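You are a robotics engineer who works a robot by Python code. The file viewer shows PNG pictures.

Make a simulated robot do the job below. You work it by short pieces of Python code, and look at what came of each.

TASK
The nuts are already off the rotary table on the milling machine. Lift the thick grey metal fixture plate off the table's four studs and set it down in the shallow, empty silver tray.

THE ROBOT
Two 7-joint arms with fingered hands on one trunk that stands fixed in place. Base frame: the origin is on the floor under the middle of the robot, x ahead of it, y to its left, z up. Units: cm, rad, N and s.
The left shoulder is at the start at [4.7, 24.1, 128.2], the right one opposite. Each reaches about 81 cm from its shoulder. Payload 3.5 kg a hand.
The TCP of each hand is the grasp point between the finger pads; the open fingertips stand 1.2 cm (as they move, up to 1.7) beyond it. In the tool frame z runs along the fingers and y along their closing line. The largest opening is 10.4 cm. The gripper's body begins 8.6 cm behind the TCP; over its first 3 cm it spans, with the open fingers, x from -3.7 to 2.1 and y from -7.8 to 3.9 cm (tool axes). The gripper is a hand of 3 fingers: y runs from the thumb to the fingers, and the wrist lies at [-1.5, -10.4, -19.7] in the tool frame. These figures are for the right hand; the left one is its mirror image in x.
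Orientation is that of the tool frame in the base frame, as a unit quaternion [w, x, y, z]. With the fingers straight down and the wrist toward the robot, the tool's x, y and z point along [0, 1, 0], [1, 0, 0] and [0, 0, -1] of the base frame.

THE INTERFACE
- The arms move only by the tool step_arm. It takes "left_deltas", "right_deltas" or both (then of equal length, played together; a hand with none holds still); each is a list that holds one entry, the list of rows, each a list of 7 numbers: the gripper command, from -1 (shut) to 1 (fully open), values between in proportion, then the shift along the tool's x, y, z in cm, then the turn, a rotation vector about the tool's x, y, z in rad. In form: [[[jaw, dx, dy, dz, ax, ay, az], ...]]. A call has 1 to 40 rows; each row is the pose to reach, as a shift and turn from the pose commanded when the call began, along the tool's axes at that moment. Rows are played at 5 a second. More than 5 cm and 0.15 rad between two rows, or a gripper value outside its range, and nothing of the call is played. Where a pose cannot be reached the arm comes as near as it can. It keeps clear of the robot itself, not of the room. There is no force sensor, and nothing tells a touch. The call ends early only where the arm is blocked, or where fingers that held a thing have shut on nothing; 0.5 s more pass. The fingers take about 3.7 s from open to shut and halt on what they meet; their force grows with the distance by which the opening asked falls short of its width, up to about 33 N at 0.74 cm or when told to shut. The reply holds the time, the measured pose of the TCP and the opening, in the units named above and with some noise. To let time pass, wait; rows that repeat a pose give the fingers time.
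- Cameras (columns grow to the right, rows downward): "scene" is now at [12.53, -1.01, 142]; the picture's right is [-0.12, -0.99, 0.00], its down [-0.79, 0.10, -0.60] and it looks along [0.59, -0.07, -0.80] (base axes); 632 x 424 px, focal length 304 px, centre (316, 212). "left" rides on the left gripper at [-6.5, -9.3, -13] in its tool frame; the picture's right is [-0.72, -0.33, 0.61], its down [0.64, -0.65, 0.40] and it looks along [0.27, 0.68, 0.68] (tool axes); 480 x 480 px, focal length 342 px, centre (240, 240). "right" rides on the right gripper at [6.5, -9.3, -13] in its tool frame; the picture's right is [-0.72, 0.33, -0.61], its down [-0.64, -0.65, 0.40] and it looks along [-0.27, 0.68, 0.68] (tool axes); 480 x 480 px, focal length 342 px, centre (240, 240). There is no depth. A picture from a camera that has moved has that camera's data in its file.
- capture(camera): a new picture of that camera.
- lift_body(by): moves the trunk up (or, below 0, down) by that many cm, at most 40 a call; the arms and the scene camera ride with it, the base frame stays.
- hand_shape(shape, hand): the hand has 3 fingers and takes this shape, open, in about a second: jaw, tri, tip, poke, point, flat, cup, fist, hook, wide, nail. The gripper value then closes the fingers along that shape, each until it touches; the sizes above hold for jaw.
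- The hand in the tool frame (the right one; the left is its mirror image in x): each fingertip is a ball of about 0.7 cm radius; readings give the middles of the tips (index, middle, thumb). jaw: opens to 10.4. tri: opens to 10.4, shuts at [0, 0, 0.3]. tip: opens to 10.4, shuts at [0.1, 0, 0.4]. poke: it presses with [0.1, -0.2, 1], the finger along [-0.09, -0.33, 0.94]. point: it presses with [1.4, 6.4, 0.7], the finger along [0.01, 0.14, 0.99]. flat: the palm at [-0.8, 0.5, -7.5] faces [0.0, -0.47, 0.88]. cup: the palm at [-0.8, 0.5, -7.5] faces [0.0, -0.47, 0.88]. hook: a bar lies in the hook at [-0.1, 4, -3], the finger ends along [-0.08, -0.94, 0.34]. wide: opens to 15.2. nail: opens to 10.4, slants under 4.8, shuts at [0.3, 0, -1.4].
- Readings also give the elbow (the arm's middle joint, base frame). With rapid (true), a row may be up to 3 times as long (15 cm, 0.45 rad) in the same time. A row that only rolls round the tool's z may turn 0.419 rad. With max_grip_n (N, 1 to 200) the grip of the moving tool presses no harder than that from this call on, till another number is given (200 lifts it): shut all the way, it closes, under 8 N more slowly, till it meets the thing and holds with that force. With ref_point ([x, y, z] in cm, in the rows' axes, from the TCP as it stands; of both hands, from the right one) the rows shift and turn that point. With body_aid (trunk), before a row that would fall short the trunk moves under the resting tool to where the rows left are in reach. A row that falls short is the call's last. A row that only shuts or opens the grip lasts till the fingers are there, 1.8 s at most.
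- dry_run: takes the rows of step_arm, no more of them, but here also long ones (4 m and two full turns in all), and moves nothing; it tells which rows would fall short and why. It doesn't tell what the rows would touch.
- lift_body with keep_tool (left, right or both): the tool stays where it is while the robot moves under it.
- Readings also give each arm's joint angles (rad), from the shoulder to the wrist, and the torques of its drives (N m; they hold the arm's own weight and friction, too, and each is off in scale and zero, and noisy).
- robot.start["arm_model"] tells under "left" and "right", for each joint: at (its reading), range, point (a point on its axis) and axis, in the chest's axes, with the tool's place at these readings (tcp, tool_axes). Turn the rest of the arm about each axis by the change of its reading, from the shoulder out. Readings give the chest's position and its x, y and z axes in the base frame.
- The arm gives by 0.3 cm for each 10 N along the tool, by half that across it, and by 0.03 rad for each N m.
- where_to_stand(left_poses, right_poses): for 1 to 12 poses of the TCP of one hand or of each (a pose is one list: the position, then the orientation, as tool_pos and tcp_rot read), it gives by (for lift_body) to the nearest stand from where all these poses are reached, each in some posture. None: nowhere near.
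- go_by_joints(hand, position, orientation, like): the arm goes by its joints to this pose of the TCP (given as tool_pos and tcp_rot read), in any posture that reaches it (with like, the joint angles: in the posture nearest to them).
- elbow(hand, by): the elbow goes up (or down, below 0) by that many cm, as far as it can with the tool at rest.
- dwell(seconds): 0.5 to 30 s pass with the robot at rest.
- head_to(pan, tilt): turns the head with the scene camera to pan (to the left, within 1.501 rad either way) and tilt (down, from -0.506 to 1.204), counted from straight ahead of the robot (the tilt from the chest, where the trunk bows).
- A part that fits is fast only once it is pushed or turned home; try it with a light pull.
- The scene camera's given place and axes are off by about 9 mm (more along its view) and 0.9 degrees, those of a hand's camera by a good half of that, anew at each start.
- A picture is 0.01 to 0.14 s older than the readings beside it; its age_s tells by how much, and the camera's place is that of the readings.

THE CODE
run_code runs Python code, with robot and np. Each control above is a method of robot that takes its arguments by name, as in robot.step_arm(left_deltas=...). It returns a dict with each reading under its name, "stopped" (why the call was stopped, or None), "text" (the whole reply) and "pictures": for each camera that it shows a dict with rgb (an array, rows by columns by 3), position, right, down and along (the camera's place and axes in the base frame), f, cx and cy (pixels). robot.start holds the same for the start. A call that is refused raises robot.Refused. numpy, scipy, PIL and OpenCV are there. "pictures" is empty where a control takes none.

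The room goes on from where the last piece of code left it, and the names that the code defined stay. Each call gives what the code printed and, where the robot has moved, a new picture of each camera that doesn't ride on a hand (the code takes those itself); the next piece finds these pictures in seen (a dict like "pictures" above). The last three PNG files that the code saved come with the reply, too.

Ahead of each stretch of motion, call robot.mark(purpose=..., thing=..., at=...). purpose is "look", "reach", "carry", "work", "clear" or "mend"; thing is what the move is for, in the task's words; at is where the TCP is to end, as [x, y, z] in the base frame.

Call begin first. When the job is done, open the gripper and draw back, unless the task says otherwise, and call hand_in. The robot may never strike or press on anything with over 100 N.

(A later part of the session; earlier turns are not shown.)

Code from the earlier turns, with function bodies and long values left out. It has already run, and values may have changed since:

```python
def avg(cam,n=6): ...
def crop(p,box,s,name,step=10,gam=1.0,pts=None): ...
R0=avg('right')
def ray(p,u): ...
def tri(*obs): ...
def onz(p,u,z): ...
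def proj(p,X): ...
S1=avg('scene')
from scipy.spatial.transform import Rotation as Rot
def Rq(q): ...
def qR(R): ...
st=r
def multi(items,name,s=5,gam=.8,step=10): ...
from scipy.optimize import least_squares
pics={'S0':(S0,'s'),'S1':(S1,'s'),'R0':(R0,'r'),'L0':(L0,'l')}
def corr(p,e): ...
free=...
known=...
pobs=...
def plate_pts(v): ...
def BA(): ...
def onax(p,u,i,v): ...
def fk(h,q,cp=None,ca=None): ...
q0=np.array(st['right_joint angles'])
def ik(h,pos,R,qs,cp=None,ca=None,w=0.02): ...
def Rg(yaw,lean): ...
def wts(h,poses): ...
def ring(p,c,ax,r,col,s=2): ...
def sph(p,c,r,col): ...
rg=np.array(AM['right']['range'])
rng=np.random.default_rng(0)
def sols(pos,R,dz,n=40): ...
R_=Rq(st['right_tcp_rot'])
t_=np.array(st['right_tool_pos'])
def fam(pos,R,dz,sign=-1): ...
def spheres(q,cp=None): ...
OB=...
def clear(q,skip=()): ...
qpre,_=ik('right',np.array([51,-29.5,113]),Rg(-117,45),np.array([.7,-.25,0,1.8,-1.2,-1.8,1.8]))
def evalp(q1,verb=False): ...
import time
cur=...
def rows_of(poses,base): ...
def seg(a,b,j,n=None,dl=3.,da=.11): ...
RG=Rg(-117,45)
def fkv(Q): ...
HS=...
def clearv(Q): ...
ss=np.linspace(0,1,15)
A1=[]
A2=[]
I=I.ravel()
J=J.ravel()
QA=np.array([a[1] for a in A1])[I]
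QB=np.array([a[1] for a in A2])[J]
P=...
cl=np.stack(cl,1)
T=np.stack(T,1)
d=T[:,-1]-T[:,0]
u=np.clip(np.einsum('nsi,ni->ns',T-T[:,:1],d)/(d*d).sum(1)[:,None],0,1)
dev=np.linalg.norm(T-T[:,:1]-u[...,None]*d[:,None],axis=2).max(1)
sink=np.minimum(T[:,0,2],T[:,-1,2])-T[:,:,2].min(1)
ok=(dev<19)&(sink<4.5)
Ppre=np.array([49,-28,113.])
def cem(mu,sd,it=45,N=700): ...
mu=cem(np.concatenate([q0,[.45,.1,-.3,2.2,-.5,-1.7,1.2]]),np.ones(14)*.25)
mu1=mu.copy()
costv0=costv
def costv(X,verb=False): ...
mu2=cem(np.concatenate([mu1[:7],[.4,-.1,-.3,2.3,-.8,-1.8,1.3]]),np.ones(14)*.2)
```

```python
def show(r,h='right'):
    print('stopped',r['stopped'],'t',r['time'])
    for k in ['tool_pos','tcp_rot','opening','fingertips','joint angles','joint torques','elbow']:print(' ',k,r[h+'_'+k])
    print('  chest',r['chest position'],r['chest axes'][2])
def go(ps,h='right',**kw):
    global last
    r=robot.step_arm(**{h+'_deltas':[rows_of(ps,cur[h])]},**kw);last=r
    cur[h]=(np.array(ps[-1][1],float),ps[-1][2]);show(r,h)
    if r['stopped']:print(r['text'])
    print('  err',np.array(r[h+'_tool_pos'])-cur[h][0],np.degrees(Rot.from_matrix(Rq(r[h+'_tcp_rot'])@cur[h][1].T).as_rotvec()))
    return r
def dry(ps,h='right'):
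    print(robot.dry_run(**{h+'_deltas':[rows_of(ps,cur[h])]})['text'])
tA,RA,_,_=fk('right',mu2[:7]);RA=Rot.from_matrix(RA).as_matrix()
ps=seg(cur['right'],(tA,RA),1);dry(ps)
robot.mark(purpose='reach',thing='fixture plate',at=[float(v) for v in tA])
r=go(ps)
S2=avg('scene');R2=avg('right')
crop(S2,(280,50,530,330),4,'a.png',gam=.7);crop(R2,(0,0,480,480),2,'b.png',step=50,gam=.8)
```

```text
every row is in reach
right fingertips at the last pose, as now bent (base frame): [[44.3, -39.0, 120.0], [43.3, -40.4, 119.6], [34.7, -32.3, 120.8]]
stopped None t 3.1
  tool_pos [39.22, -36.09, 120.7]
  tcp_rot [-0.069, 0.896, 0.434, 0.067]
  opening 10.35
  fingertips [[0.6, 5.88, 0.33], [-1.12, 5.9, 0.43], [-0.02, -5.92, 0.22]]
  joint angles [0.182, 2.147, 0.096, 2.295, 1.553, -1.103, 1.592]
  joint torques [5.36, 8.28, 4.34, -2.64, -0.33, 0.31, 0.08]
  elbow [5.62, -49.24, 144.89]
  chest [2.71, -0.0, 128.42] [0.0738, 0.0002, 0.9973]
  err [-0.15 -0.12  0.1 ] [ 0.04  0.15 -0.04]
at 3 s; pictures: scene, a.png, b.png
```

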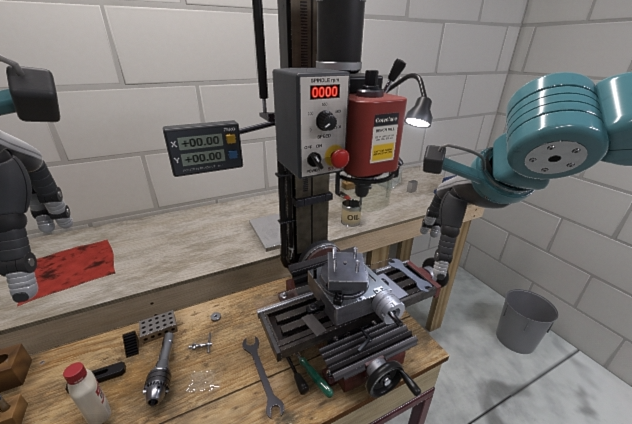

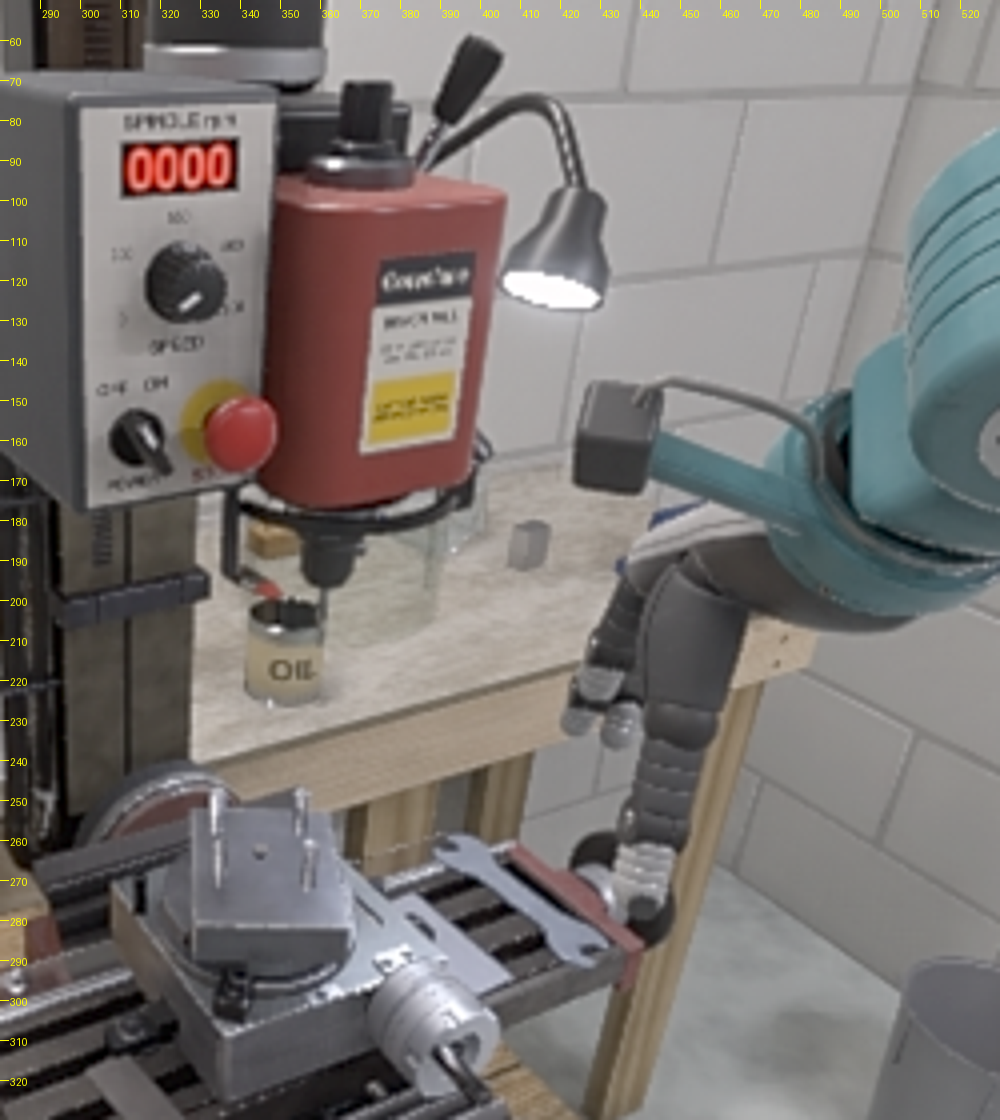

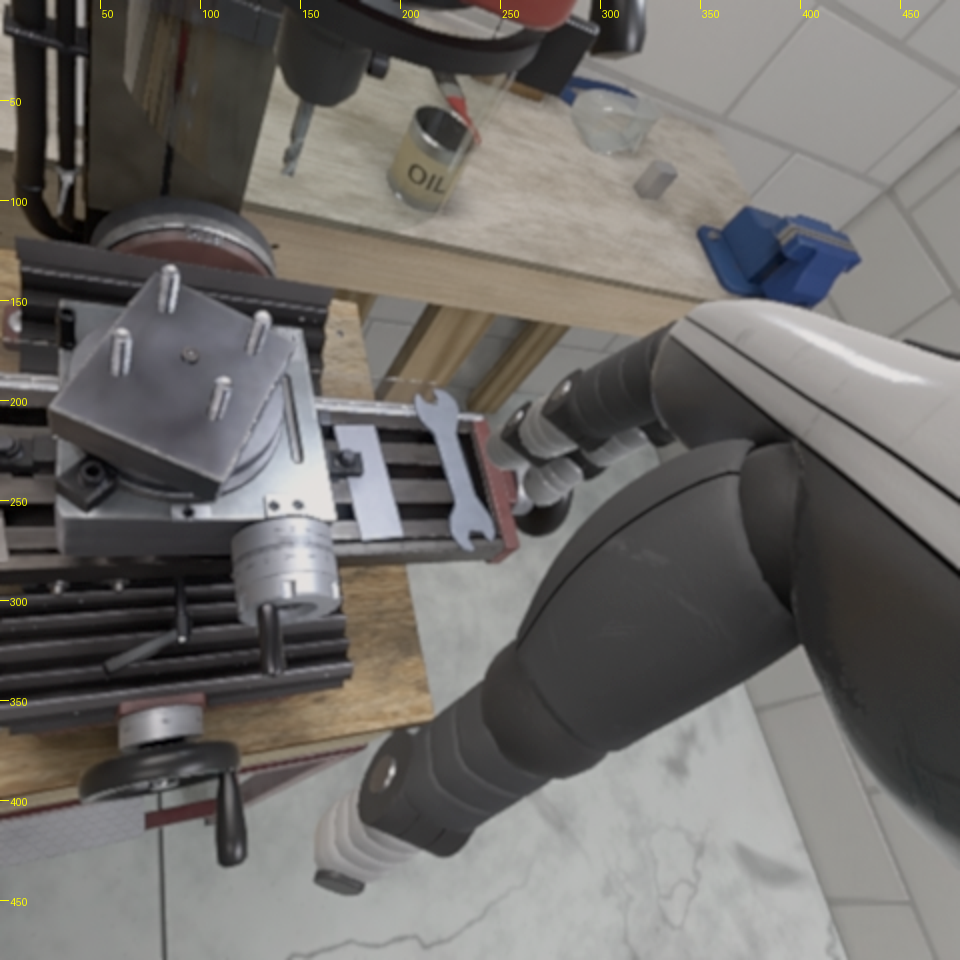

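```python
crop(R2,(15,120,165,270),7,'a.png',gam=.7)
crop(R2,(50,0,300,130),5,'b.png',gam=1)
crop(S2,(325,160,410,230),13,'c.png',gam=1.5)
```

```text
at 3 s; pictures: a.png, b.png, c.png
```

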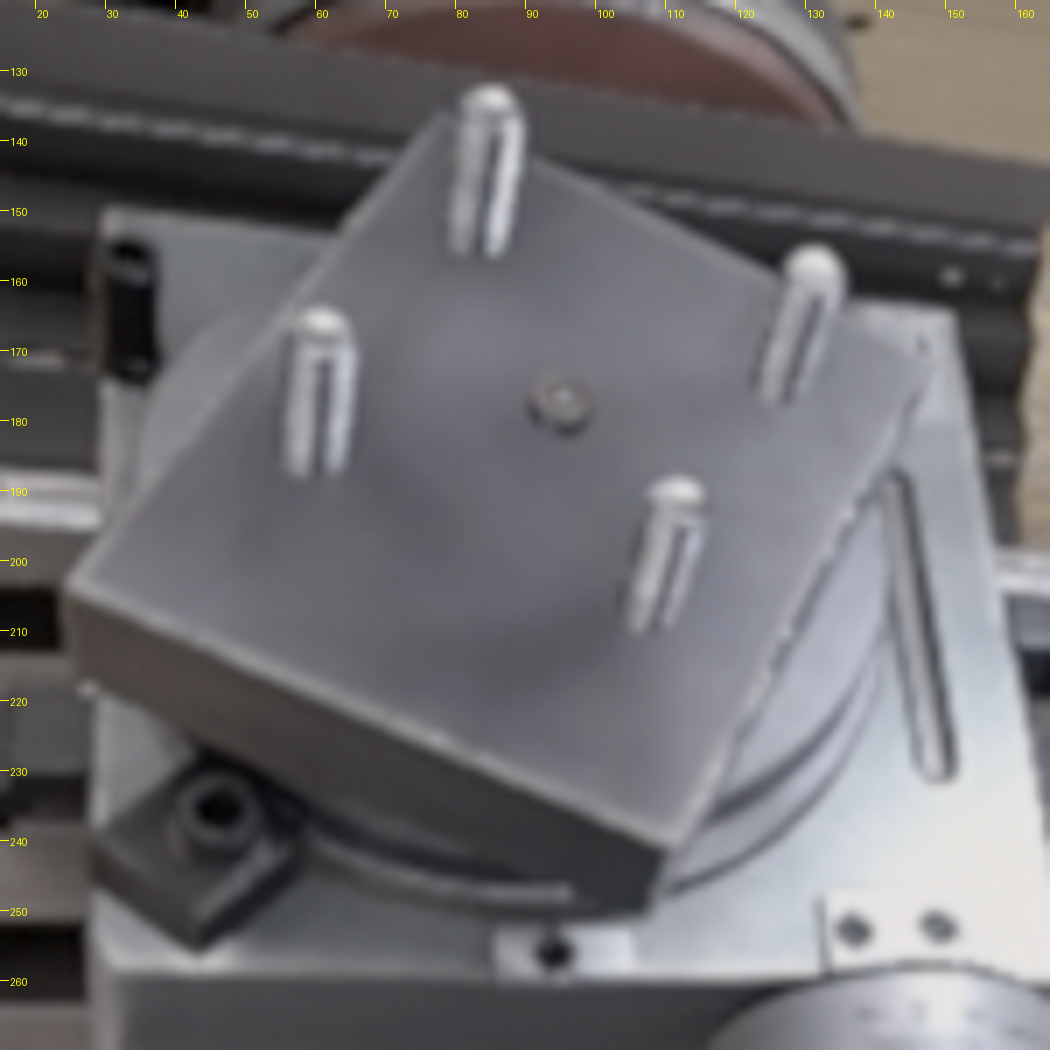

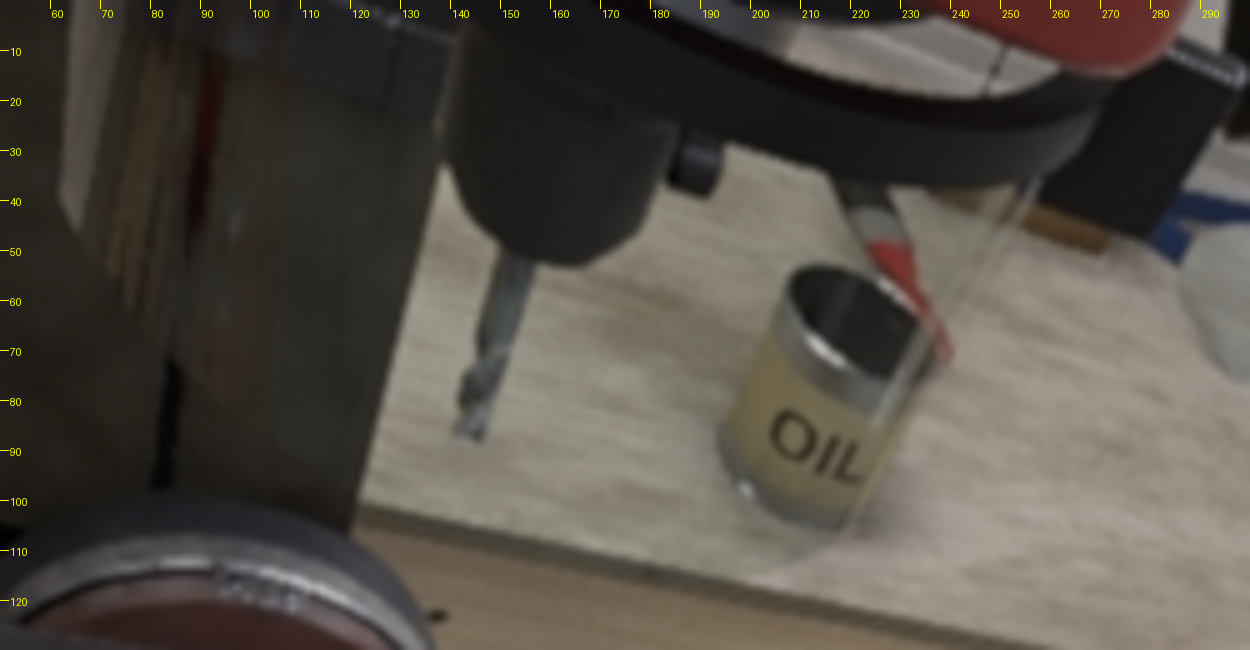

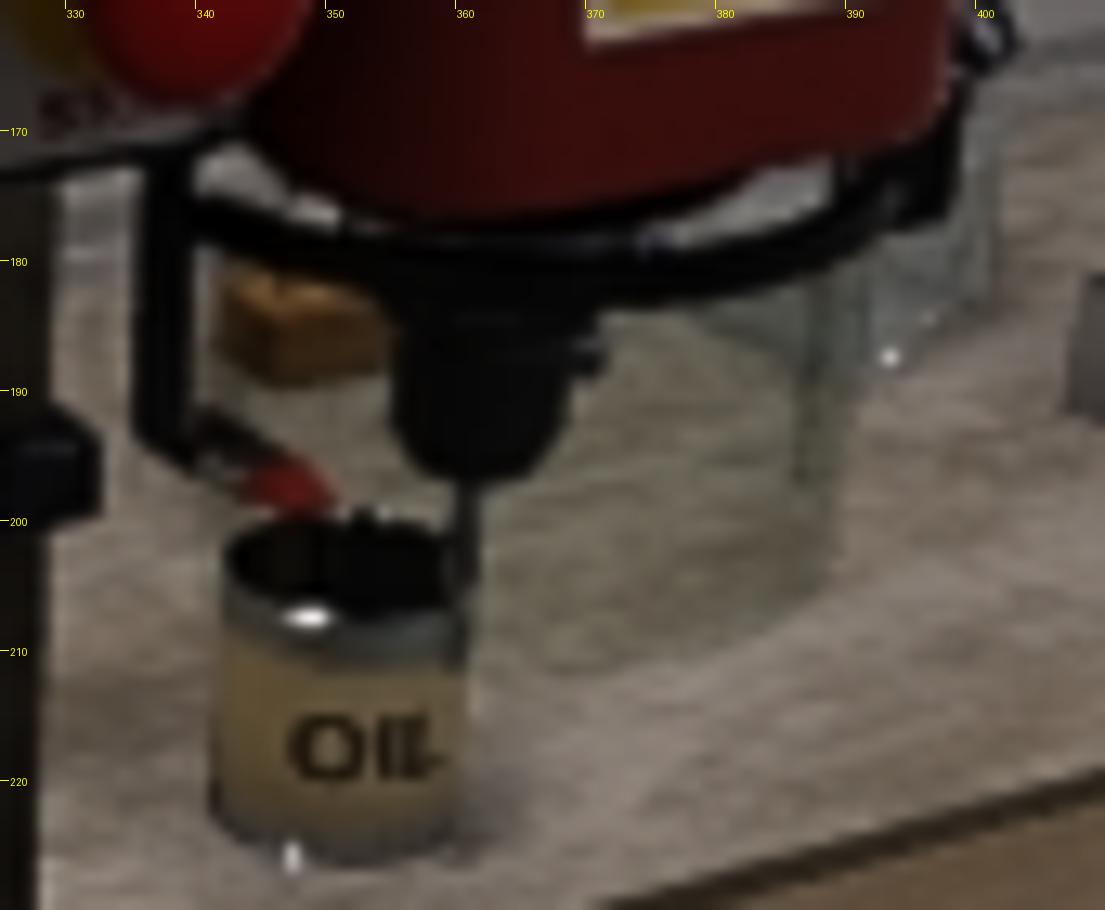

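```python
pics['R2']=(R2,'r');pics['S2']=(S2,'s')
for k,u in {'NL':(24.5,203),'NR':(110.7,241),'FR':(148,172),'FL':(78,136),'NLb':(26,218.5)}.items():pobs[k]['R2']=u
pobs['NRb']={'R2':(107.5,250.5),'R0':(212,314.5)}
free['pin']=pobs.pop('C');free['pin']['R2']=(95,177.5);pobs['C']={'S1':(345,263.5)}
for k,u in {'tFL':(85.3,135),'tFR':(131.3,158.3),'tNL':(61,167),'tNR':(111.8,191),'rtNL':(30.5,257.5)}.items():free[k]['R2']=u
free['screw']={'S1':(340,293),'R0':(183,278.5),'R2':(45.7,235.5)}
free['lever']={'S1':(315,268),'R0':(206,224),'S0':(415.5,124),'R2':(33,157)}
free['idx']={'R0':(197,312),'R2':(94,256),'S0':(456.5,165.5),'S1':(360,299)}
free['s1']={'R0':(224.5,330),'R2':(137,252.8),'S0':(477.7,161.8),'S1':(376.7,291)}
free['cutter']={'R2':(144,87),'S2':(360.3,211)}
t2=np.array(r['right_fingertips'])@Rq(r['right_tcp_rot']).T+r['right_tool_pos']
known+=[(t2[0],{'S2':(424.8,229.5)},1.),(t2[1],{'S2':(435,232.5)},1.)]
E,PV=BA()
S2c=corr(S2,E['s']);R2c=corr(R2,E['r']);S1c=corr(S1,E['s'])
for z in (121.5,122,122.5,123):print(z,[onz(S2c,u,z)[:2] for u in [(370,212),(385,207)]],[onz(R2c,u,z)[:2] for u in [(62,41),(84,72),(200,114),(219,106)]])
# camera housing in tool frame from two scene views
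def intool(p,u,t,R):
    o,d=ray(p,u);return R.T@(o-t),R.T@d
def tri2(*rs):
    A=sum(np.eye(3)-np.outer(d,d) for o,d in rs);b=sum((np.eye(3)-np.outer(d,d))@o for o,d in rs);return np.linalg.solve(A,b)
T2=(np.array(r['right_tool_pos']),Rq(r['right_tcp_rot']))
print('cam body',tri2(intool(S1c,(406,180),t_,R_),intool(S2c,(434.5,159),*T2)))
```

```text
res tFL R2 [0.04 1.64]
  res tip R0 [-0.64 -1.45]
  res tip S1 [1.35 1.04]
  res tip S0 [-0.39 -1.38]
  res tip S2 [0.25 1.55]
  res tip S2 [0.27 1.89]
  res NLb R2 [-0.43 -1.46]
s [-0.14 -0.39  0.  ] [ 0.38  0.18 -0.36]
r [ 0.09 -0.06 -0.06] [-0.4   0.2  -0.08]
l [-0.54  0.05 -0.18] [ 0.21 -0.19 -0.02]
plate [ 56.13 -32.09 106.81  -0.47   9.39   7.47   2.23   0.8 ] sd [0.13 0.08 0.15 0.   0.08 0.05 0.1  0.21] yaw -27.00951845123453
bFL [78.86 10.22 87.64] [0.51 0.2  0.48]
bFR [79.17  4.27 87.63] [0.5  0.16 0.48]
bNL [75.66 10.04 87.63] [0.46 0.19 0.46]
bNR [76.    4.11 87.57] [0.45 0.16 0.46]
dot [92.5   9.63 81.42] [0.79 0.25 0.68]
wash [75.2  -5.94 86.02] [0.44 0.13 0.47]
knot [62.8  -1.64 85.21] [0.3  0.12 0.41]
boxBL [ 53.11 -21.16 129.38] [0.35 0.08 0.14]
stop [ 51.14 -26.58 132.  ] [0.54 0.22 0.15]
rtNL [ 50.91 -27.05 101.95] [0.14 0.07 0.22]
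trFR [52.94  7.59 86.75] [0.29 0.14 0.52]
trFL [48.73 20.99 87.21] [0.27 0.23 0.51]
tFL [ 59.88 -31.27 109.16] [0.25 0.1  0.22]
tFR [ 57.89 -35.25 109.28] [0.22 0.12 0.22]
tNL [ 55.9  -29.24 109.28] [0.18 0.09 0.2 ]
tNR [ 53.88 -33.18 109.32] [0.17 0.1  0.2 ]
pin [ 56.91 -32.23 107.  ] [0.19 0.1  0.21]
screw [ 51.83 -28.2  104.52] [0.17 0.07 0.27]
lever [ 60.52 -27.05 104.6 ] [0.23 0.09 0.25]
idx [ 50.93 -32.46 102.08] [0.14 0.09 0.22]
s1 [ 51.13 -36.65 102.36] [0.16 0.12 0.24]
cutter [ 54.95 -33.6  119.89] [0.33 0.14 0.26]
121.5 [array([ 51.47, -33.16]), array([ 51.91, -36.69])] [array([ 55.07, -28.65]), array([ 52.94, -29.71]), array([ 51.62, -36.38]), array([ 52.79, -37.99])]
122 [array([ 50.71, -32.58]), array([ 51.14, -36.04])] [array([ 54.35, -28.62]), array([ 52.3 , -29.64]), array([ 51.03, -36.07]), array([ 52.16, -37.62])]
122.5 [array([ 49.96, -32.  ]), array([ 50.38, -35.39])] [array([ 53.63, -28.59]), array([ 51.65, -29.57]), array([ 50.44, -35.76]), array([ 51.52, -37.25])]
123 [array([ 49.2 , -31.43]), array([ 49.61, -34.74])] [array([ 52.92, -28.56]), array([ 51.01, -29.5 ]), array([ 49.84, -35.45]), array([ 50.89, -36.89])]
cam body [  6.91 -10.74 -14.78]
at 3 s; pictures: none, as the robot has not moved
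```

```python
OB['guard']=([50.3,-38.2,121.8],[57,-28.3,129]);OB['cutter']=([54.5,-34,119.6],[55.4,-33.2,123]);OB['head']=([51,-39.5,127],[70,-28,146]);OB['box']=([52.6,-28,129.1],[63,-20.8,146])
OB['rot']=([50.3,-38,97],[63,-26.5,107]);OB['studs']=([53.5,-35.6,106],[60.3,-28.9,109.4]);OB['dial']=([42,-39,97],[51,-34,103.5])
HS[8]=((6.9,-10.5,-14.4),2.2)
qA=np.array(r['right_joint angles']);RG=Rg(-117,50)
def cemB(mu,sd,it=30,N=500):
    Cv=np.diag(sd**2)
    for k in range(it):
        X=rng.multivariate_normal(mu,Cv,N);c=costv(np.hstack([np.tile(qA,(N,1)),X]));el=X[np.argsort(c)[:40]];Cv=.5*Cv+.5*((el-mu).T@(el-mu)/40);mu=el.mean(0)
    return mu
qB=cemB(mu2[7:],np.ones(7)*.15);print(qB);costv(np.concatenate([qA,qB])[None],True)
```

```text
[ 0.37  0.35 -0.2   2.39 -0.6  -1.89  1.75]
[ 39.44 -36.04 120.85] [  5.75 -49.21 145.15] 5.3
[ 40.52 -37.65 119.87] [  5.95 -51.16 141.77] 5.0
[ 41.7  -38.96 118.87] [  6.26 -52.66 138.18] 5.2
[ 42.92 -39.96 117.9 ] [  6.69 -53.67 134.44] 5.5
[ 44.15 -40.67 116.99] [  7.24 -54.17 130.61] 5.5
[ 45.32 -41.1  116.2 ] [  7.89 -54.16 126.77] 5.4
[ 46.4  -41.27 115.52] [  8.64 -53.64 122.98] 5.4
[ 47.33 -41.2  114.98] [  9.47 -52.62 119.31] 5.3
[ 48.07 -40.94 114.58] [ 10.36 -51.11 115.82] 5.2
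[ 48.59 -40.5  114.3 ] [ 11.29 -49.14 112.58] 5.1
[ 48.84 -39.9  114.12] [ 12.23 -46.74 109.64] 5.0
[ 48.82 -39.17 114.01] [ 13.18 -43.96 107.04] 5.0
[ 48.49 -38.31 113.95] [ 14.08 -40.84 104.84] 5.1
[ 47.86 -37.33 113.9 ] [ 14.93 -37.44 103.07] 5.4
[ 46.92 -36.21 113.85] [ 15.69 -33.8  101.76] 5.8
dev [5.15] sink [0.] L [51.61] 
 [[ 0.61  0.79  0.06]
 [ 0.77 -0.61  0.18]
 [ 0.18 -0.06 -0.98]] 
 [[ 0.59 -0.07  0.81]
 [ 0.04 -0.99 -0.11]
 [ 0.81  0.1  -0.58]]
at 3 s; pictures: none, as the robot has not moved
```

```python
tB,RB,_,_=fk('right',qB);RB=Rot.from_matrix(RB).as_matrix()
av=np.array([np.cos(PV[3]),np.sin(PV[3]),0]);bv=np.array([-av[1],av[0],0]);up=np.array([0,0,1.])
G=np.array([56.05,-32.05,106.8])
def track(ps,q):
    mid=rg.mean(1)
    for j,p,R in ps:
        qs=q.copy()
        def f(q):
            t,TR,_,_=fk('right',q);return np.concatenate([t-p,20*Rot.from_matrix(TR@R.T).as_rotvec(),.05*(q-qs),.3*np.maximum(0,.3-np.minimum(q-rg[:,0],rg[:,1]-q))])
        q=least_squares(f,q).x;print(np.array(p),q,'m %.2f'%np.minimum(q-rg[:,0],rg[:,1]-q).min(),fk('right',q)[2][3],clear(q,skip=('rot','studs')))
    return q
pre=G-6*av+4*up
q=track(seg((tB,RB),(pre,RG),1)+seg((pre,RG),(G,RG),1)+seg((G,RG),(G+5.4*up,RG),1),qB)
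```

```text
[ 47.87 -34.49 113.08] [ 0.38 -0.02 -0.12  2.29 -0.92 -1.73  1.58] m 0.22 [ 16.63 -23.22 100.43] (6.0, 'stop', 8)
[ 48.81 -32.77 112.32] [ 0.43 -0.13 -0.15  2.17 -1.07 -1.74  1.64] m 0.27 [ 17.78 -19.8  101.27] (4.5, 'stop', 8)
[ 49.76 -31.05 111.56] [ 0.49 -0.19 -0.18  2.04 -1.18 -1.79  1.75] m 0.21 [ 19.14 -17.94 102.34] (4.0, 'stop', 8)
[ 50.7  -29.33 110.8 ] [ 0.55 -0.25 -0.19  1.89 -1.26 -1.85  1.86] m 0.15 [ 20.53 -16.16 103.67] (3.5, 'box', 8)
[ 52.49 -30.23 109.47] [ 0.57 -0.22 -0.16  1.82 -1.21 -1.82  1.92] m 0.19 [ 21.12 -17.17 103.75] (3.5, 'box', 8)
[ 54.27 -31.14 108.13] [ 0.59 -0.18 -0.14  1.73 -1.16 -1.79  1.99] m 0.22 [ 21.8  -18.2  103.95] (2.7, 'dial', 1)
[ 56.05 -32.05 106.8 ] [ 0.62 -0.15 -0.13  1.64 -1.11 -1.75  2.05] m 0.25 [ 22.55 -19.23 104.26] (2.2, 'dial', 1)
[ 56.05 -32.05 109.5 ] [ 0.66 -0.17 -0.12  1.67 -1.13 -1.78  1.97] m 0.23 [ 23.59 -18.67 105.2 ] (2.9, 'box', 8)
[ 56.05 -32.05 112.2 ] [ 0.72 -0.19 -0.1   1.69 -1.16 -1.8   1.9 ] m 0.21 [ 24.7  -18.09 106.3 ] (0.2, 'box', 8)
at 3 s; pictures: none, as the robot has not moved
```

```python
robot.mark(purpose='reach',thing='fixture plate',at=[float(v) for v in tB])
r=robot.go_by_joints(hand='right',position=[float(v) for v in tB],orientation=[float(v) for v in qR(RB)],like=[float(v) for v in qB]);show(r)
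cur['right']=(tB,RB);print(np.array(r['right_tool_pos'])-tB)
S3=avg('scene');R3=avg('right');crop(R3,(0,0,480,480),2,'b.png',step=50,gam=.8)
RT=Rg(16,50);TC=np.array([46.1,12.95,87.6])
ps=seg((tB,RB),(pre,RG),1)+seg((pre,RG),(G,RG),1)+seg((G,RG),(G+5.4*up,RG),1);dry(ps)
W1=(G+5.4*up-8*av,RG);W2=(np.array([46,-12,106]),Rg(-70,50));W3=(TC+6*up,RT)
ps+=seg((G+5.4*up,RG),W1,1)+seg(W1,W2,1)+seg(W2,W3,1)+seg(W3,(TC,RT),1);print(len(ps));dry(ps)
```

```text
stopped stopped (right hand): the arm was blocked; the commanded pose is now the measured one t 5.0
  tool_pos [45.65, -35.87, 122.03]
  tcp_rot [0.169, 0.732, 0.655, 0.087]
  opening 9.25
  fingertips [[-0.22, 4.56, 0.52], [-1.16, 5.31, 0.5], [0.0, -5.75, 0.2]]
  joint angles [0.065, 2.108, 0.106, 2.349, 0.934, -0.869, 1.396]
  joint torques [11.97, 8.25, 12.64, -4.75, -2.6, 6.21, 0.18]
  elbow [7.84, -49.62, 143.68]
  chest [2.23, -0.34, 128.43] [0.0696, -0.0027, 0.9976]
[-1.27  0.34  8.18]
right hand would fall short: row 2, 3, 4, 5, 6, 7, 8, 9 (row 2: joint 4 at its end (1 is at the shoulder); short by 1.0 cm and 0.052 rad; the last pose is in reach with the trunk moved by 5.0 cm; with body_aid the robot looks for a place from which the rows are in reach)
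right fingertips at the last pose, as now bent (base frame): [[49.1, -33.2, 115.5], [49.2, -34.4, 116.2], [40.9, -30.0, 109.3]]
36
right hand would fall short: row 2, 3, 4, 5, 6, 7, 8, 9, 10, 11, 12, 13, 14, 15, 16, 17, 18, 19, 20, 21, 22, 23, 24, 25, 26, 27, 28, 29, 30 (row 2: joint 4 at its end (1 is at the shoulder); short by 1.0 cm and 0.052 rad; another posture of the arm reaches the last pose; with body_aid the robot looks for a place from which the rows are in reach)
right fingertips at the last pose, as now bent (base frame): [[-0.4, -51.4, 93.5], [0.5, -51.5, 92.4], [0.0, -56.6, 102.9]]
at 6 s; pictures: scene, b.png
```

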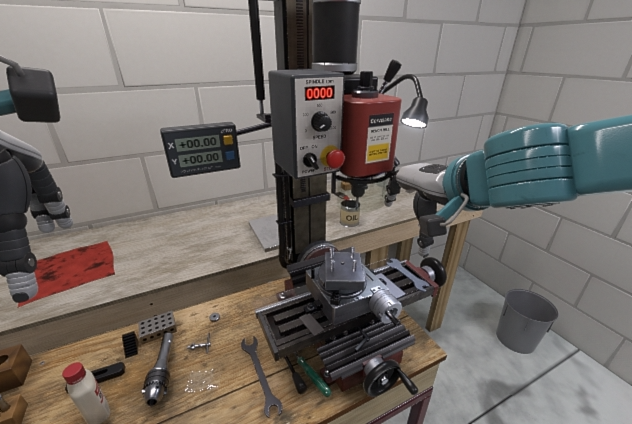

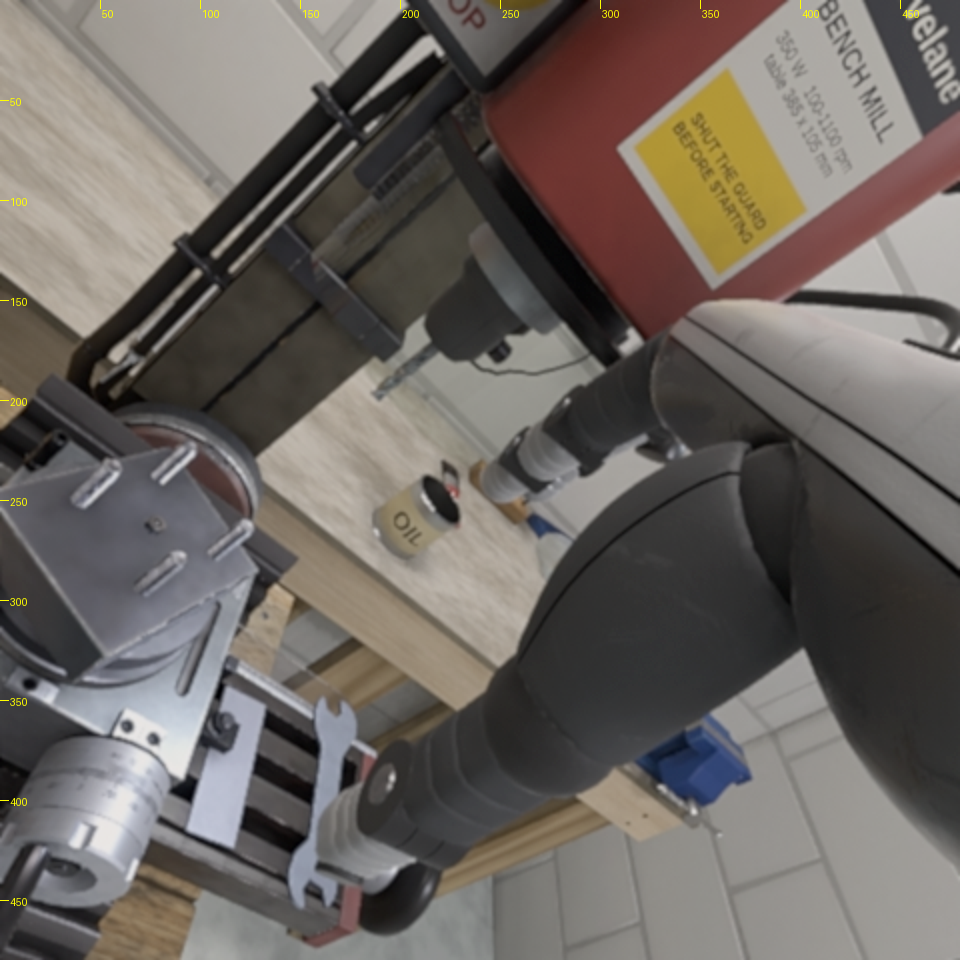

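```python
print(r['text'])
cur['right']=(np.array(r['right_tool_pos']),Rq(r['right_tcp_rot']))
p0,Rc=cur['right'];tgt=p0+np.array([-5,-0.5,-1.0])
ps=seg(cur['right'],(tgt,Rot.from_rotvec(.6*Rot.from_matrix(RA@Rc.T).as_rotvec()).as_matrix()@Rc),1);dry(ps)
crop(S3,(260,50,460,250),5,'a.png',gam=.7)
```

```text
time: 5.0
left_tool_pos: [46.09, 8.23, 129.68]
left_tcp_rot: [0.001, 0.707, 0.707, 0.001]
left_opening: 10.36
left_shape: jaw
left_fingertips: [[-0.64, 5.76, 0.32], [1.08, 5.87, 0.43], [-0.03, -5.88, 0.18]]
left_joint angles: [1.772, 0.377, -0.99, 1.812, 1.152, -2.009, 1.199]
left_joint torques: [11.27, 0.28, 4.92, -1.02, -0.46, 0.31, 0.08]
left_elbow: [32.82, 32.97, 133.43]
right_tool_pos: [45.65, -35.87, 122.03]
right_tcp_rot: [0.169, 0.732, 0.655, 0.087]
right_opening: 9.25
right_shape: jaw
right_fingertips: [[-0.22, 4.56, 0.52], [-1.16, 5.31, 0.5], [0.0, -5.75, 0.2]]
right_joint angles: [0.065, 2.108, 0.106, 2.349, 0.934, -0.869, 1.396]
right_joint torques: [11.97, 8.25, 12.64, -4.75, -2.6, 6.21, 0.18]
right_elbow: [7.84, -49.62, 143.68]
trunk travel left (down, up): [-37.7, 37.7]
chest position: [2.23, -0.34, 128.43]
chest axes: [[0.9976, 0.0002, -0.0696], [0.0, 1.0, 0.0027], [0.0696, -0.0027, 0.9976]]
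head pan, tilt: [-0.45, 0.499]
stopped (right hand): the arm was blocked; the commanded pose is now the measured one
every row is in reach
right fingertips at the last pose, as now bent (base frame): [[46.3, -37.6, 121.6], [46.6, -38.9, 121.8], [36.4, -33.6, 120.6]]
at 6 s; pictures: scene, a.png
```

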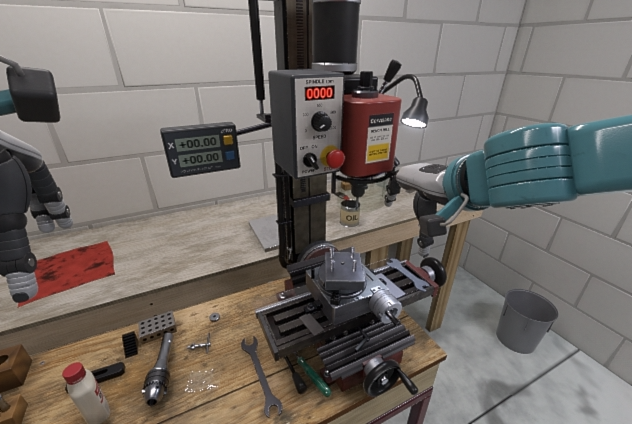

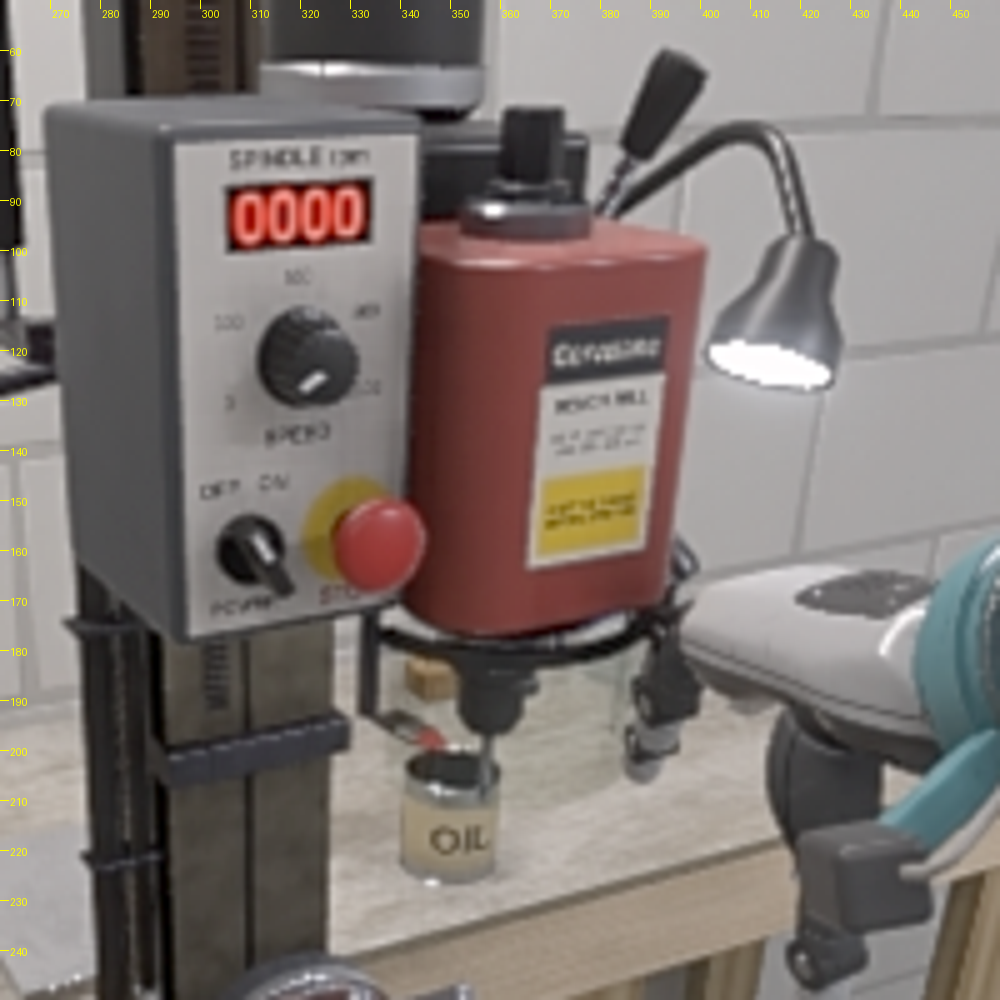

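```python
tgt=np.array([39.3,-37,120.])
robot.mark(purpose='mend',thing='right hand, off the chip guard',at=[float(v) for v in tgt])
r=go(seg(cur['right'],(tgt,RA),1))
S4=avg('scene');R4=avg('right')
multi([(S2,(290,60,450,330)),(S4,(290,60,450,330))],'a.png',s=4,gam=.8)
print(np.abs(S4['rgb'][60:330,290:400].astype(int)-S2['rgb'][60:330,290:400]).mean())
```

```text
stopped None t 7.9
  tool_pos [40.19, -36.65, 120.61]
  tcp_rot [-0.067, 0.887, 0.454, 0.062]
  opening 9.68
  fingertips [[0.74, 5.9, 0.29], [-1.03, 5.86, 0.4], [0.1, -6.04, 0.2]]
  joint angles [0.161, 2.159, 0.075, 2.253, 1.56, -1.051, 1.513]
  joint torques [6.64, 8.33, 4.46, -2.6, -0.22, 0.2, 0.05]
  elbow [5.98, -49.03, 145.22]
  chest [2.61, 0.09, 128.35] [0.0736, -0.0001, 0.9973]
  err [0.89 0.35 0.61] [-0.5   0.34  2.48]
1.8330415263748596
at 15 s; pictures: scene, a.png
```

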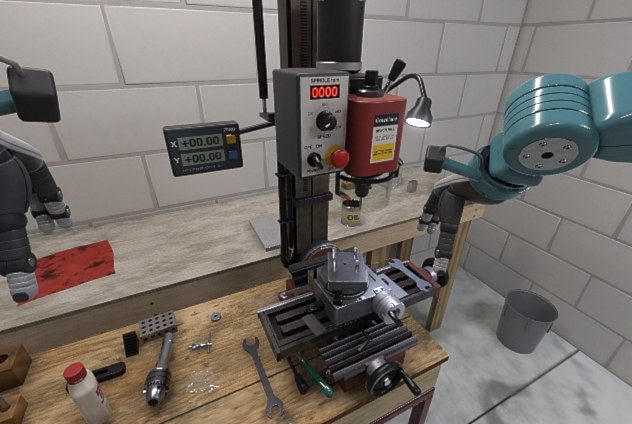

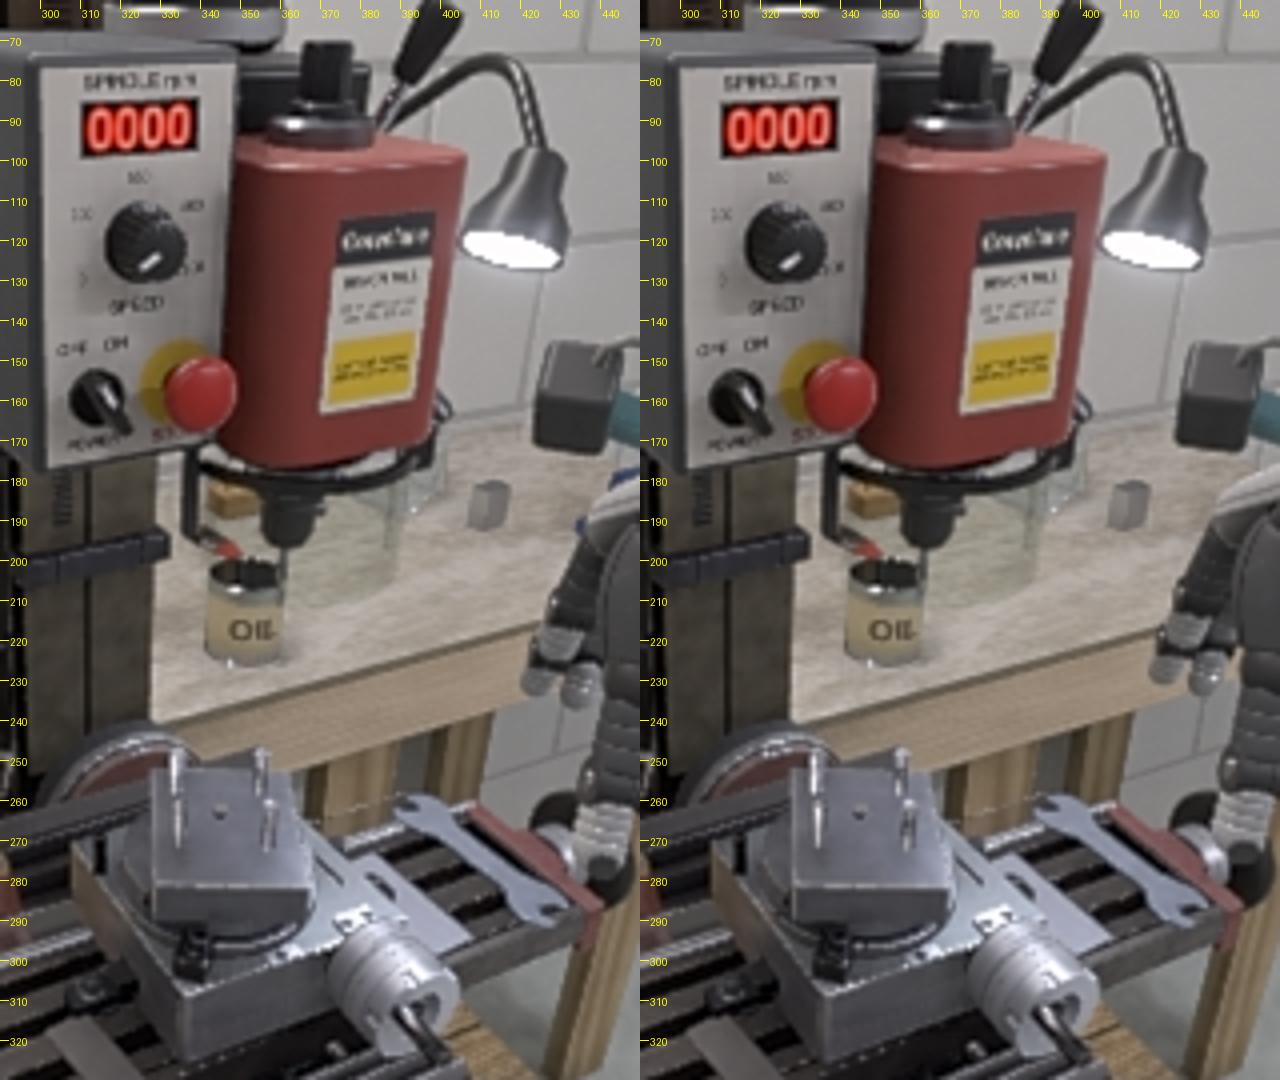

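```python
def camB(p):return Rot.from_matrix(np.stack([p['right'],p['down'],p['along']],1)).as_matrix()
CT_R=R_.T@camB(R0);CT_p=R_.T@(R0['position']-t_)
def tool_from(p):
    R=camB(p)@CT_R.T;return p['position']-R@CT_p,R
w=robot.capture(camera='right');print(w.keys());cur['right']=tool_from(w['pictures']['right']);print(cur['right'])
dry([(1,)+cur['right']]);print(np.array(st['right_fingertips'])@cur['right'][1].T+cur['right'][0])
def path(wps,j=1,start=None,**kw):
    a=start or cur['right'];o=[]
    for b in wps:o+=seg(a,b,j,**kw);a=b
    return o
def pose_q(q):
    t,R,_,_=fk('right',np.array(q));return t,Rot.from_matrix(R).as_matrix()
qA=np.array(r['right_joint angles'])
tail=[(pre,RG),(G,RG)]
for nm,wps in [('lin',[pose_q(qA+(qB-qA)*s) for s in (.25,.5,.75,1)]),
  ('q2',[pose_q([.16,1.6,.07,2.3,1.56,-1.05,1.5]),pose_q([.2,1.1,0,2.3,1.2,-1.2,1.5]),(tB,RB)]),
  ('mid',[pose_q([.16,1.6,.07,2.3,1.2,-1.05,1.5]),pose_q([.2,1.0,0,2.3,.5,-1.3,1.5]),(tB,RB)])]:
    print(nm,[w_[0] for w_ in wps]);ps=path(wps+tail,dl=4.8,da=.145);print(len(ps));dry(ps[:40])
```

```text
dict_keys(['stopped', 'text', 'taken', 'pictures'])
(array([ 40.35, -36.53, 120.49]), array([[ 0.58,  0.81,  0.05],
       [ 0.8 , -0.58,  0.17],
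       [ 0.17, -0.06, -0.98]]))
every row is in reach
right fingertips at the last pose, as now bent (base frame): [[45.5, -39.4, 119.9], [44.5, -40.8, 119.5], [35.4, -33.1, 120.7]]
[[ 45.5  -39.38 119.9 ]
 [ 44.53 -40.75 119.51]
 [ 35.52 -33.1  120.63]]
lin [array([ 43.84, -40.98, 116.65]), array([ 47.47, -41.52, 114.08]), array([ 48.99, -39.58, 113.53]), array([ 46.92, -36.21, 113.85])]
17
right hand would fall short: row 11, 12, 13, 14, 15, 16, 17 (row 11: joint 1, 7 at its end (1 is at the shoulder); short by 0.4 cm and 0.035 rad; another posture of the arm reaches the last pose; with body_aid the robot looks for a place from which the rows are in reach)
right fingertips at the last pose, as now bent (base frame): [[53.8, -37.6, 107.0], [52.9, -37.1, 105.6], [58.8, -26.8, 106.6]]
q2 [array([ 39.45, -27.71, 115.09]), array([ 42.26, -24.39, 110.21]), array([ 46.92, -36.21, 113.85])]
21
right hand would fall short: row 11, 12, 13, 14, 15, 16, 17, 18, 19, 20, 21 (row 11: joint 4 at its end (1 is at the shoulder); short by 0.9 cm and 0.105 rad; another posture of the arm reaches the last pose; with body_aid the robot looks for a place from which the rows are in reach)
right fingertips at the last pose, as now bent (base frame): [[53.8, -37.6, 107.0], [52.9, -37.1, 105.6], [58.8, -26.8, 106.6]]
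mid [array([ 43.88, -32.73, 115.92]), array([ 49.15, -34.94, 111.06]), array([ 46.92, -36.21, 113.85])]
18
right hand would fall short: row 12, 13, 14, 15, 16, 17, 18 (row 12: joint 1, 7 at its end (1 is at the shoulder); short by 0.2 cm and 0.07 rad; another posture of the arm reaches the last pose; with body_aid the robot looks for a place from which the rows are in reach)
right fingertips at the last pose, as now bent (base frame): [[53.8, -37.6, 107.0], [52.9, -37.1, 105.6], [58.8, -26.8, 106.6]]
at 18 s; pictures: scene
```

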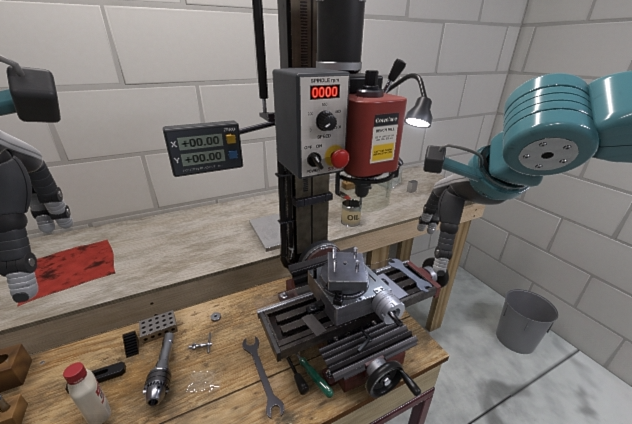

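```python
HS2=HS+[((-1.5,-10.4,-19.7),4.4),((-1.5,-7.1,-15.3),3.8),((-1.5,-4.1,-11.3),3.2)]
def hclear(ps,skip=()):
    c=np.array([[p+R@np.array(v) for v,_ in HS2] for j,p,R in ps])[:,:,None];rr=np.array([x for _,x in HS2])[None,:,None]
    ks=[k for k in OB if k not in skip];lo=np.array([OB[k][0] for k in ks]);hi=np.array([OB[k][1] for k in ks])
    D=np.linalg.norm(np.maximum(0,np.maximum(lo-c,c-hi)),axis=-1)-rr;i=np.unravel_index(D.argmin(),D.shape);return round(float(D.min()),1),int(i[0]),int(i[1]),ks[i[2]]
Q=rng.uniform([-.3,.4,-1.2,1.7,-.8,-1.8,.8],[1,1.5,.6,2.4,1.6,-.5,2.2],(1500,7));tv,Rv,Pv,_=fkv(Q)
cand=[]
for i in range(len(Q)):
    V=(tv[i],Rot.from_matrix(Rv[i]).as_matrix());ps=path([V,(tB,RB)],dl=4.8,da=.145)
    if len(ps)<24 and hclear(ps)[0]>3.5:cand.append((len(ps),i,V))
cand.sort(key=lambda c:c[0]);print(len(cand))
t0=time.time();good=[];import collections;cnt=collections.Counter()
for n,i,V in cand[::max(1,len(cand)//70)]:
    tx=robot.dry_run(right_deltas=[rows_of([(1,)+w_ for w_ in [V,(tB,RB)]+tail],cur['right'])])['text']
    cnt[tx[:75]]+=1
    if tx.startswith('every'):good.append((n,i,V));print(n,Q[i],V[0],Pv[i,5])
    if time.time()-t0>80:break
print(cnt,time.time()-t0)
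```

```text
171
9 [-0.1   1.36  0.28  2.25  0.55 -1.5   1.89] [ 45.26 -48.74 113.18] [ 30.39 -40.26 127.58]
11 [ 0.29  0.75  0.43  2.17  0.75 -1.75  1.35] [ 45.6  -42.52 113.39] [ 29.95 -43.91 129.31]
11 [ 0.18  0.8   0.35  2.11  0.37 -1.16  1.07] [ 51.85 -48.53 116.95] [ 31.67 -44.04 125.5 ]
12 [ 0.36  1.18  0.14  1.84  0.51 -1.12  1.22] [ 53.96 -56.46 121.21] [ 35.29 -49.25 131.21]
13 [-0.21  1.4   0.3   1.9   0.83 -1.5   1.51] [ 40.   -56.81 104.57] [ 33.71 -49.14 124.62]
13 [-0.16  1.23 -0.13  2.26 -0.45 -1.45  2.02] [ 45.7  -50.06 110.23] [ 28.11 -36.83 114.21]
13 [ 0.31  1.35  0.13  1.72  0.72 -1.49  1.11] [ 45.29 -62.49 115.47] [ 35.03 -52.98 132.92]
13 [ 0.    1.08  0.25  1.98  1.02 -1.1   1.68] [ 49.5  -41.64 108.14] [ 33.01 -46.62 122.4 ]
14 [ 0.14  0.67  0.31  1.92 -0.42 -1.21  1.11] [ 46.54 -63.32 111.21] [ 34.12 -45.91 117.75]
14 [ 0.18  0.65  0.4   2.1  -0.31 -1.73  0.85] [ 38.16 -61.31 110.24] [ 31.56 -44.18 123.02]
14 [ 0.19  1.33  0.29  2.05  1.4  -1.58  0.86] [ 39.48 -40.74 114.26] [ 31.8  -45.23 134.78]
15 [ 0.19  1.37  0.22  1.82  0.4  -1.07  0.96] [ 51.08 -62.82 124.2 ] [ 34.22 -50.94 132.83]
15 [ 0.17  1.1  -0.11  1.76 -0.45 -1.28  1.64] [ 49.14 -65.6  112.83] [ 36.68 -47.26 115.81]
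15 [ 0.04  1.34 -0.1   1.77  0.33 -1.51  1.95] [ 41.53 -65.65 103.45] [ 35.01 -50.05 118.09]
16 [ 0.07  0.66  0.6   2.15 -0.27 -0.81  1.07] [ 45.18 -60.43 127.18] [ 27.63 -46.92 124.03]
16 [-0.19  1.18  0.12  1.98 -0.16 -1.76  1.54] [ 35.77 -65.7  107.08] [ 31.71 -45.51 115.81]
16 [-0.24  1.24  0.45  2.13 -0.1  -1.64  1.73] [ 40.72 -64.07 120.6 ] [ 30.45 -44.94 125.97]
17 [ 0.02  1.12  0.48  1.93 -0.16 -1.54  1.31] [ 39.25 -70.98 123.47] [ 31.44 -50.83 129.22]
17 [-0.01  1.34  0.32  2.07 -0.08 -1.54  2.03] [ 45.46 -62.99 128.7 ] [ 32.27 -45.   130.28]
17 [ 0.32  0.59  0.15  1.88 -0.48 -1.44  2.19] [ 50.45 -59.13 112.7 ] [ 37.99 -41.48 118.47]
17 [-0.29  1.37  0.47  1.74  0.3  -1.64  1.68] [ 36.59 -72.67 113.21] [ 33.27 -54.67 126.06]
17 [ 0.06  1.33 -0.1   2.07 -0.52 -1.47  2.04] [ 48.11 -58.46 123.72] [ 33.13 -42.15 120.58]
18 [ 0.55  1.09  0.32  1.76 -0.22 -1.44  0.96] [ 40.87 -73.62 134.03] [ 32.65 -53.18 137.89]
18 [ 0.36  0.73  0.56  1.94  0.51 -1.52  2.09] [ 49.91 -57.44 119.59] [ 30.77 -51.23 129.35]
18 [ 0.16  1.21  0.25  1.93  0.03 -1.53  2.11] [ 46.03 -66.19 123.85] [ 33.76 -48.39 129.58]
18 [ 0.21  0.72  0.39  1.95 -0.19 -0.92  2.13] [ 51.85 -59.75 124.24] [ 33.19 -47.51 122.69]
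18 [ 0.37  0.5   0.59  1.81 -0.54 -0.6   0.84] [ 47.74 -68.4  124.99] [ 33.41 -51.59 121.49]
18 [ 0.22  0.66  0.48  1.8  -0.68 -0.73  1.51] [ 47.84 -68.16 124.27] [ 33.43 -51.56 120.17]
19 [-0.1   1.36  0.34  2.    0.02 -1.22  0.92] [ 47.65 -62.82 123.94] [ 32.84 -46.78 128.8 ]
19 [ 0.21  1.07  0.56  1.82 -0.15 -0.86  0.91] [ 45.3  -70.87 136.42] [ 30.09 -54.72 133.55]
19 [ 0.5   0.82  0.27  2.11 -0.42 -1.63  1.83] [ 43.62 -61.88 131.95] [ 32.47 -42.52 132.95]
19 [ 0.02  0.91  0.54  1.72 -0.6  -0.85  1.34] [ 42.8  -75.35 123.98] [ 30.88 -56.57 121.58]
20 [-0.25  1.06  0.6   1.79 -0.27 -0.81  0.91] [ 43.9  -72.93 120.28] [ 29.41 -55.99 122.1 ]
20 [ 0.09  1.27  0.27  2.14 -0.51 -1.66  1.84] [ 40.37 -62.93 136.25] [ 31.57 -43.12 130.74]
20 [-0.12  1.17 -0.12  1.7  -0.59 -1.41  1.37] [ 39.71 -70.45 105.93] [ 31.94 -49.56 107.78]
20 [ 0.43  1.02  0.6   2.19  0.02 -0.96  0.87] [ 41.12 -57.31 149.65] [ 24.13 -46.01 140.48]
20 [ 0.13  1.14  0.47  2.28 -0.49 -1.65  0.87] [ 34.26 -62.88 137.79] [ 27.39 -41.87 134.35]
21 [-0.23  1.47  0.4   1.8  -0.62 -1.26  1.96] [ 46.26 -68.15 137.83] [ 34.41 -51.6  128.57]
22 [ 0.91  0.55  0.51  2.11 -0.58 -1.36  1.07] [ 36.8  -65.61 143.23] [ 27.43 -45.44 140.89]
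Counter({'every row is in reach\nright fingertips at the last pose, as now bent (base ': 39, 'right hand would fall short: row 2, 3, 4 (row 2: joint 1, 7 at its end (1 i': 13, 'right hand would fall short: row 2, 3, 4 (row 2: joint 6, 7 at its end (1 i': 10, 'right hand would fall short: row 2, 3, 4 (row 2: joint 4 at its end (1 is a': 8, 'right hand would fall short: row 1, 2, 3, 4 (row 1: joint 4 at its end (1 i': 4, 'right hand would fall short: row 2, 3, 4 (row 2: joint 6 at its end (1 is a': 2, 'right hand would fall short: row 2, 3, 4 (row 2: joint 1, 6, 7 at its end (': 2, 'right hand would fall short: row 2, 3 (row 2: joint 4 at its end (1 is at t': 2, 'right hand would fall short: row 1 (row 1: joint 4 at its end (1 is at the ': 2, 'right hand would fall short: row 1, 2, 3, 4 (row 1: joint 1, 7 at its end (': 2, 'right hand would fall short: row 2 (row 2: joint 4 at its end (1 is at the ': 1, 'right hand would fall short: row 2, 3, 4 (row 2: joint 2, 4 at its end (1 i': 1}) 60.86585807800293
at 49 s; pictures: scene
```

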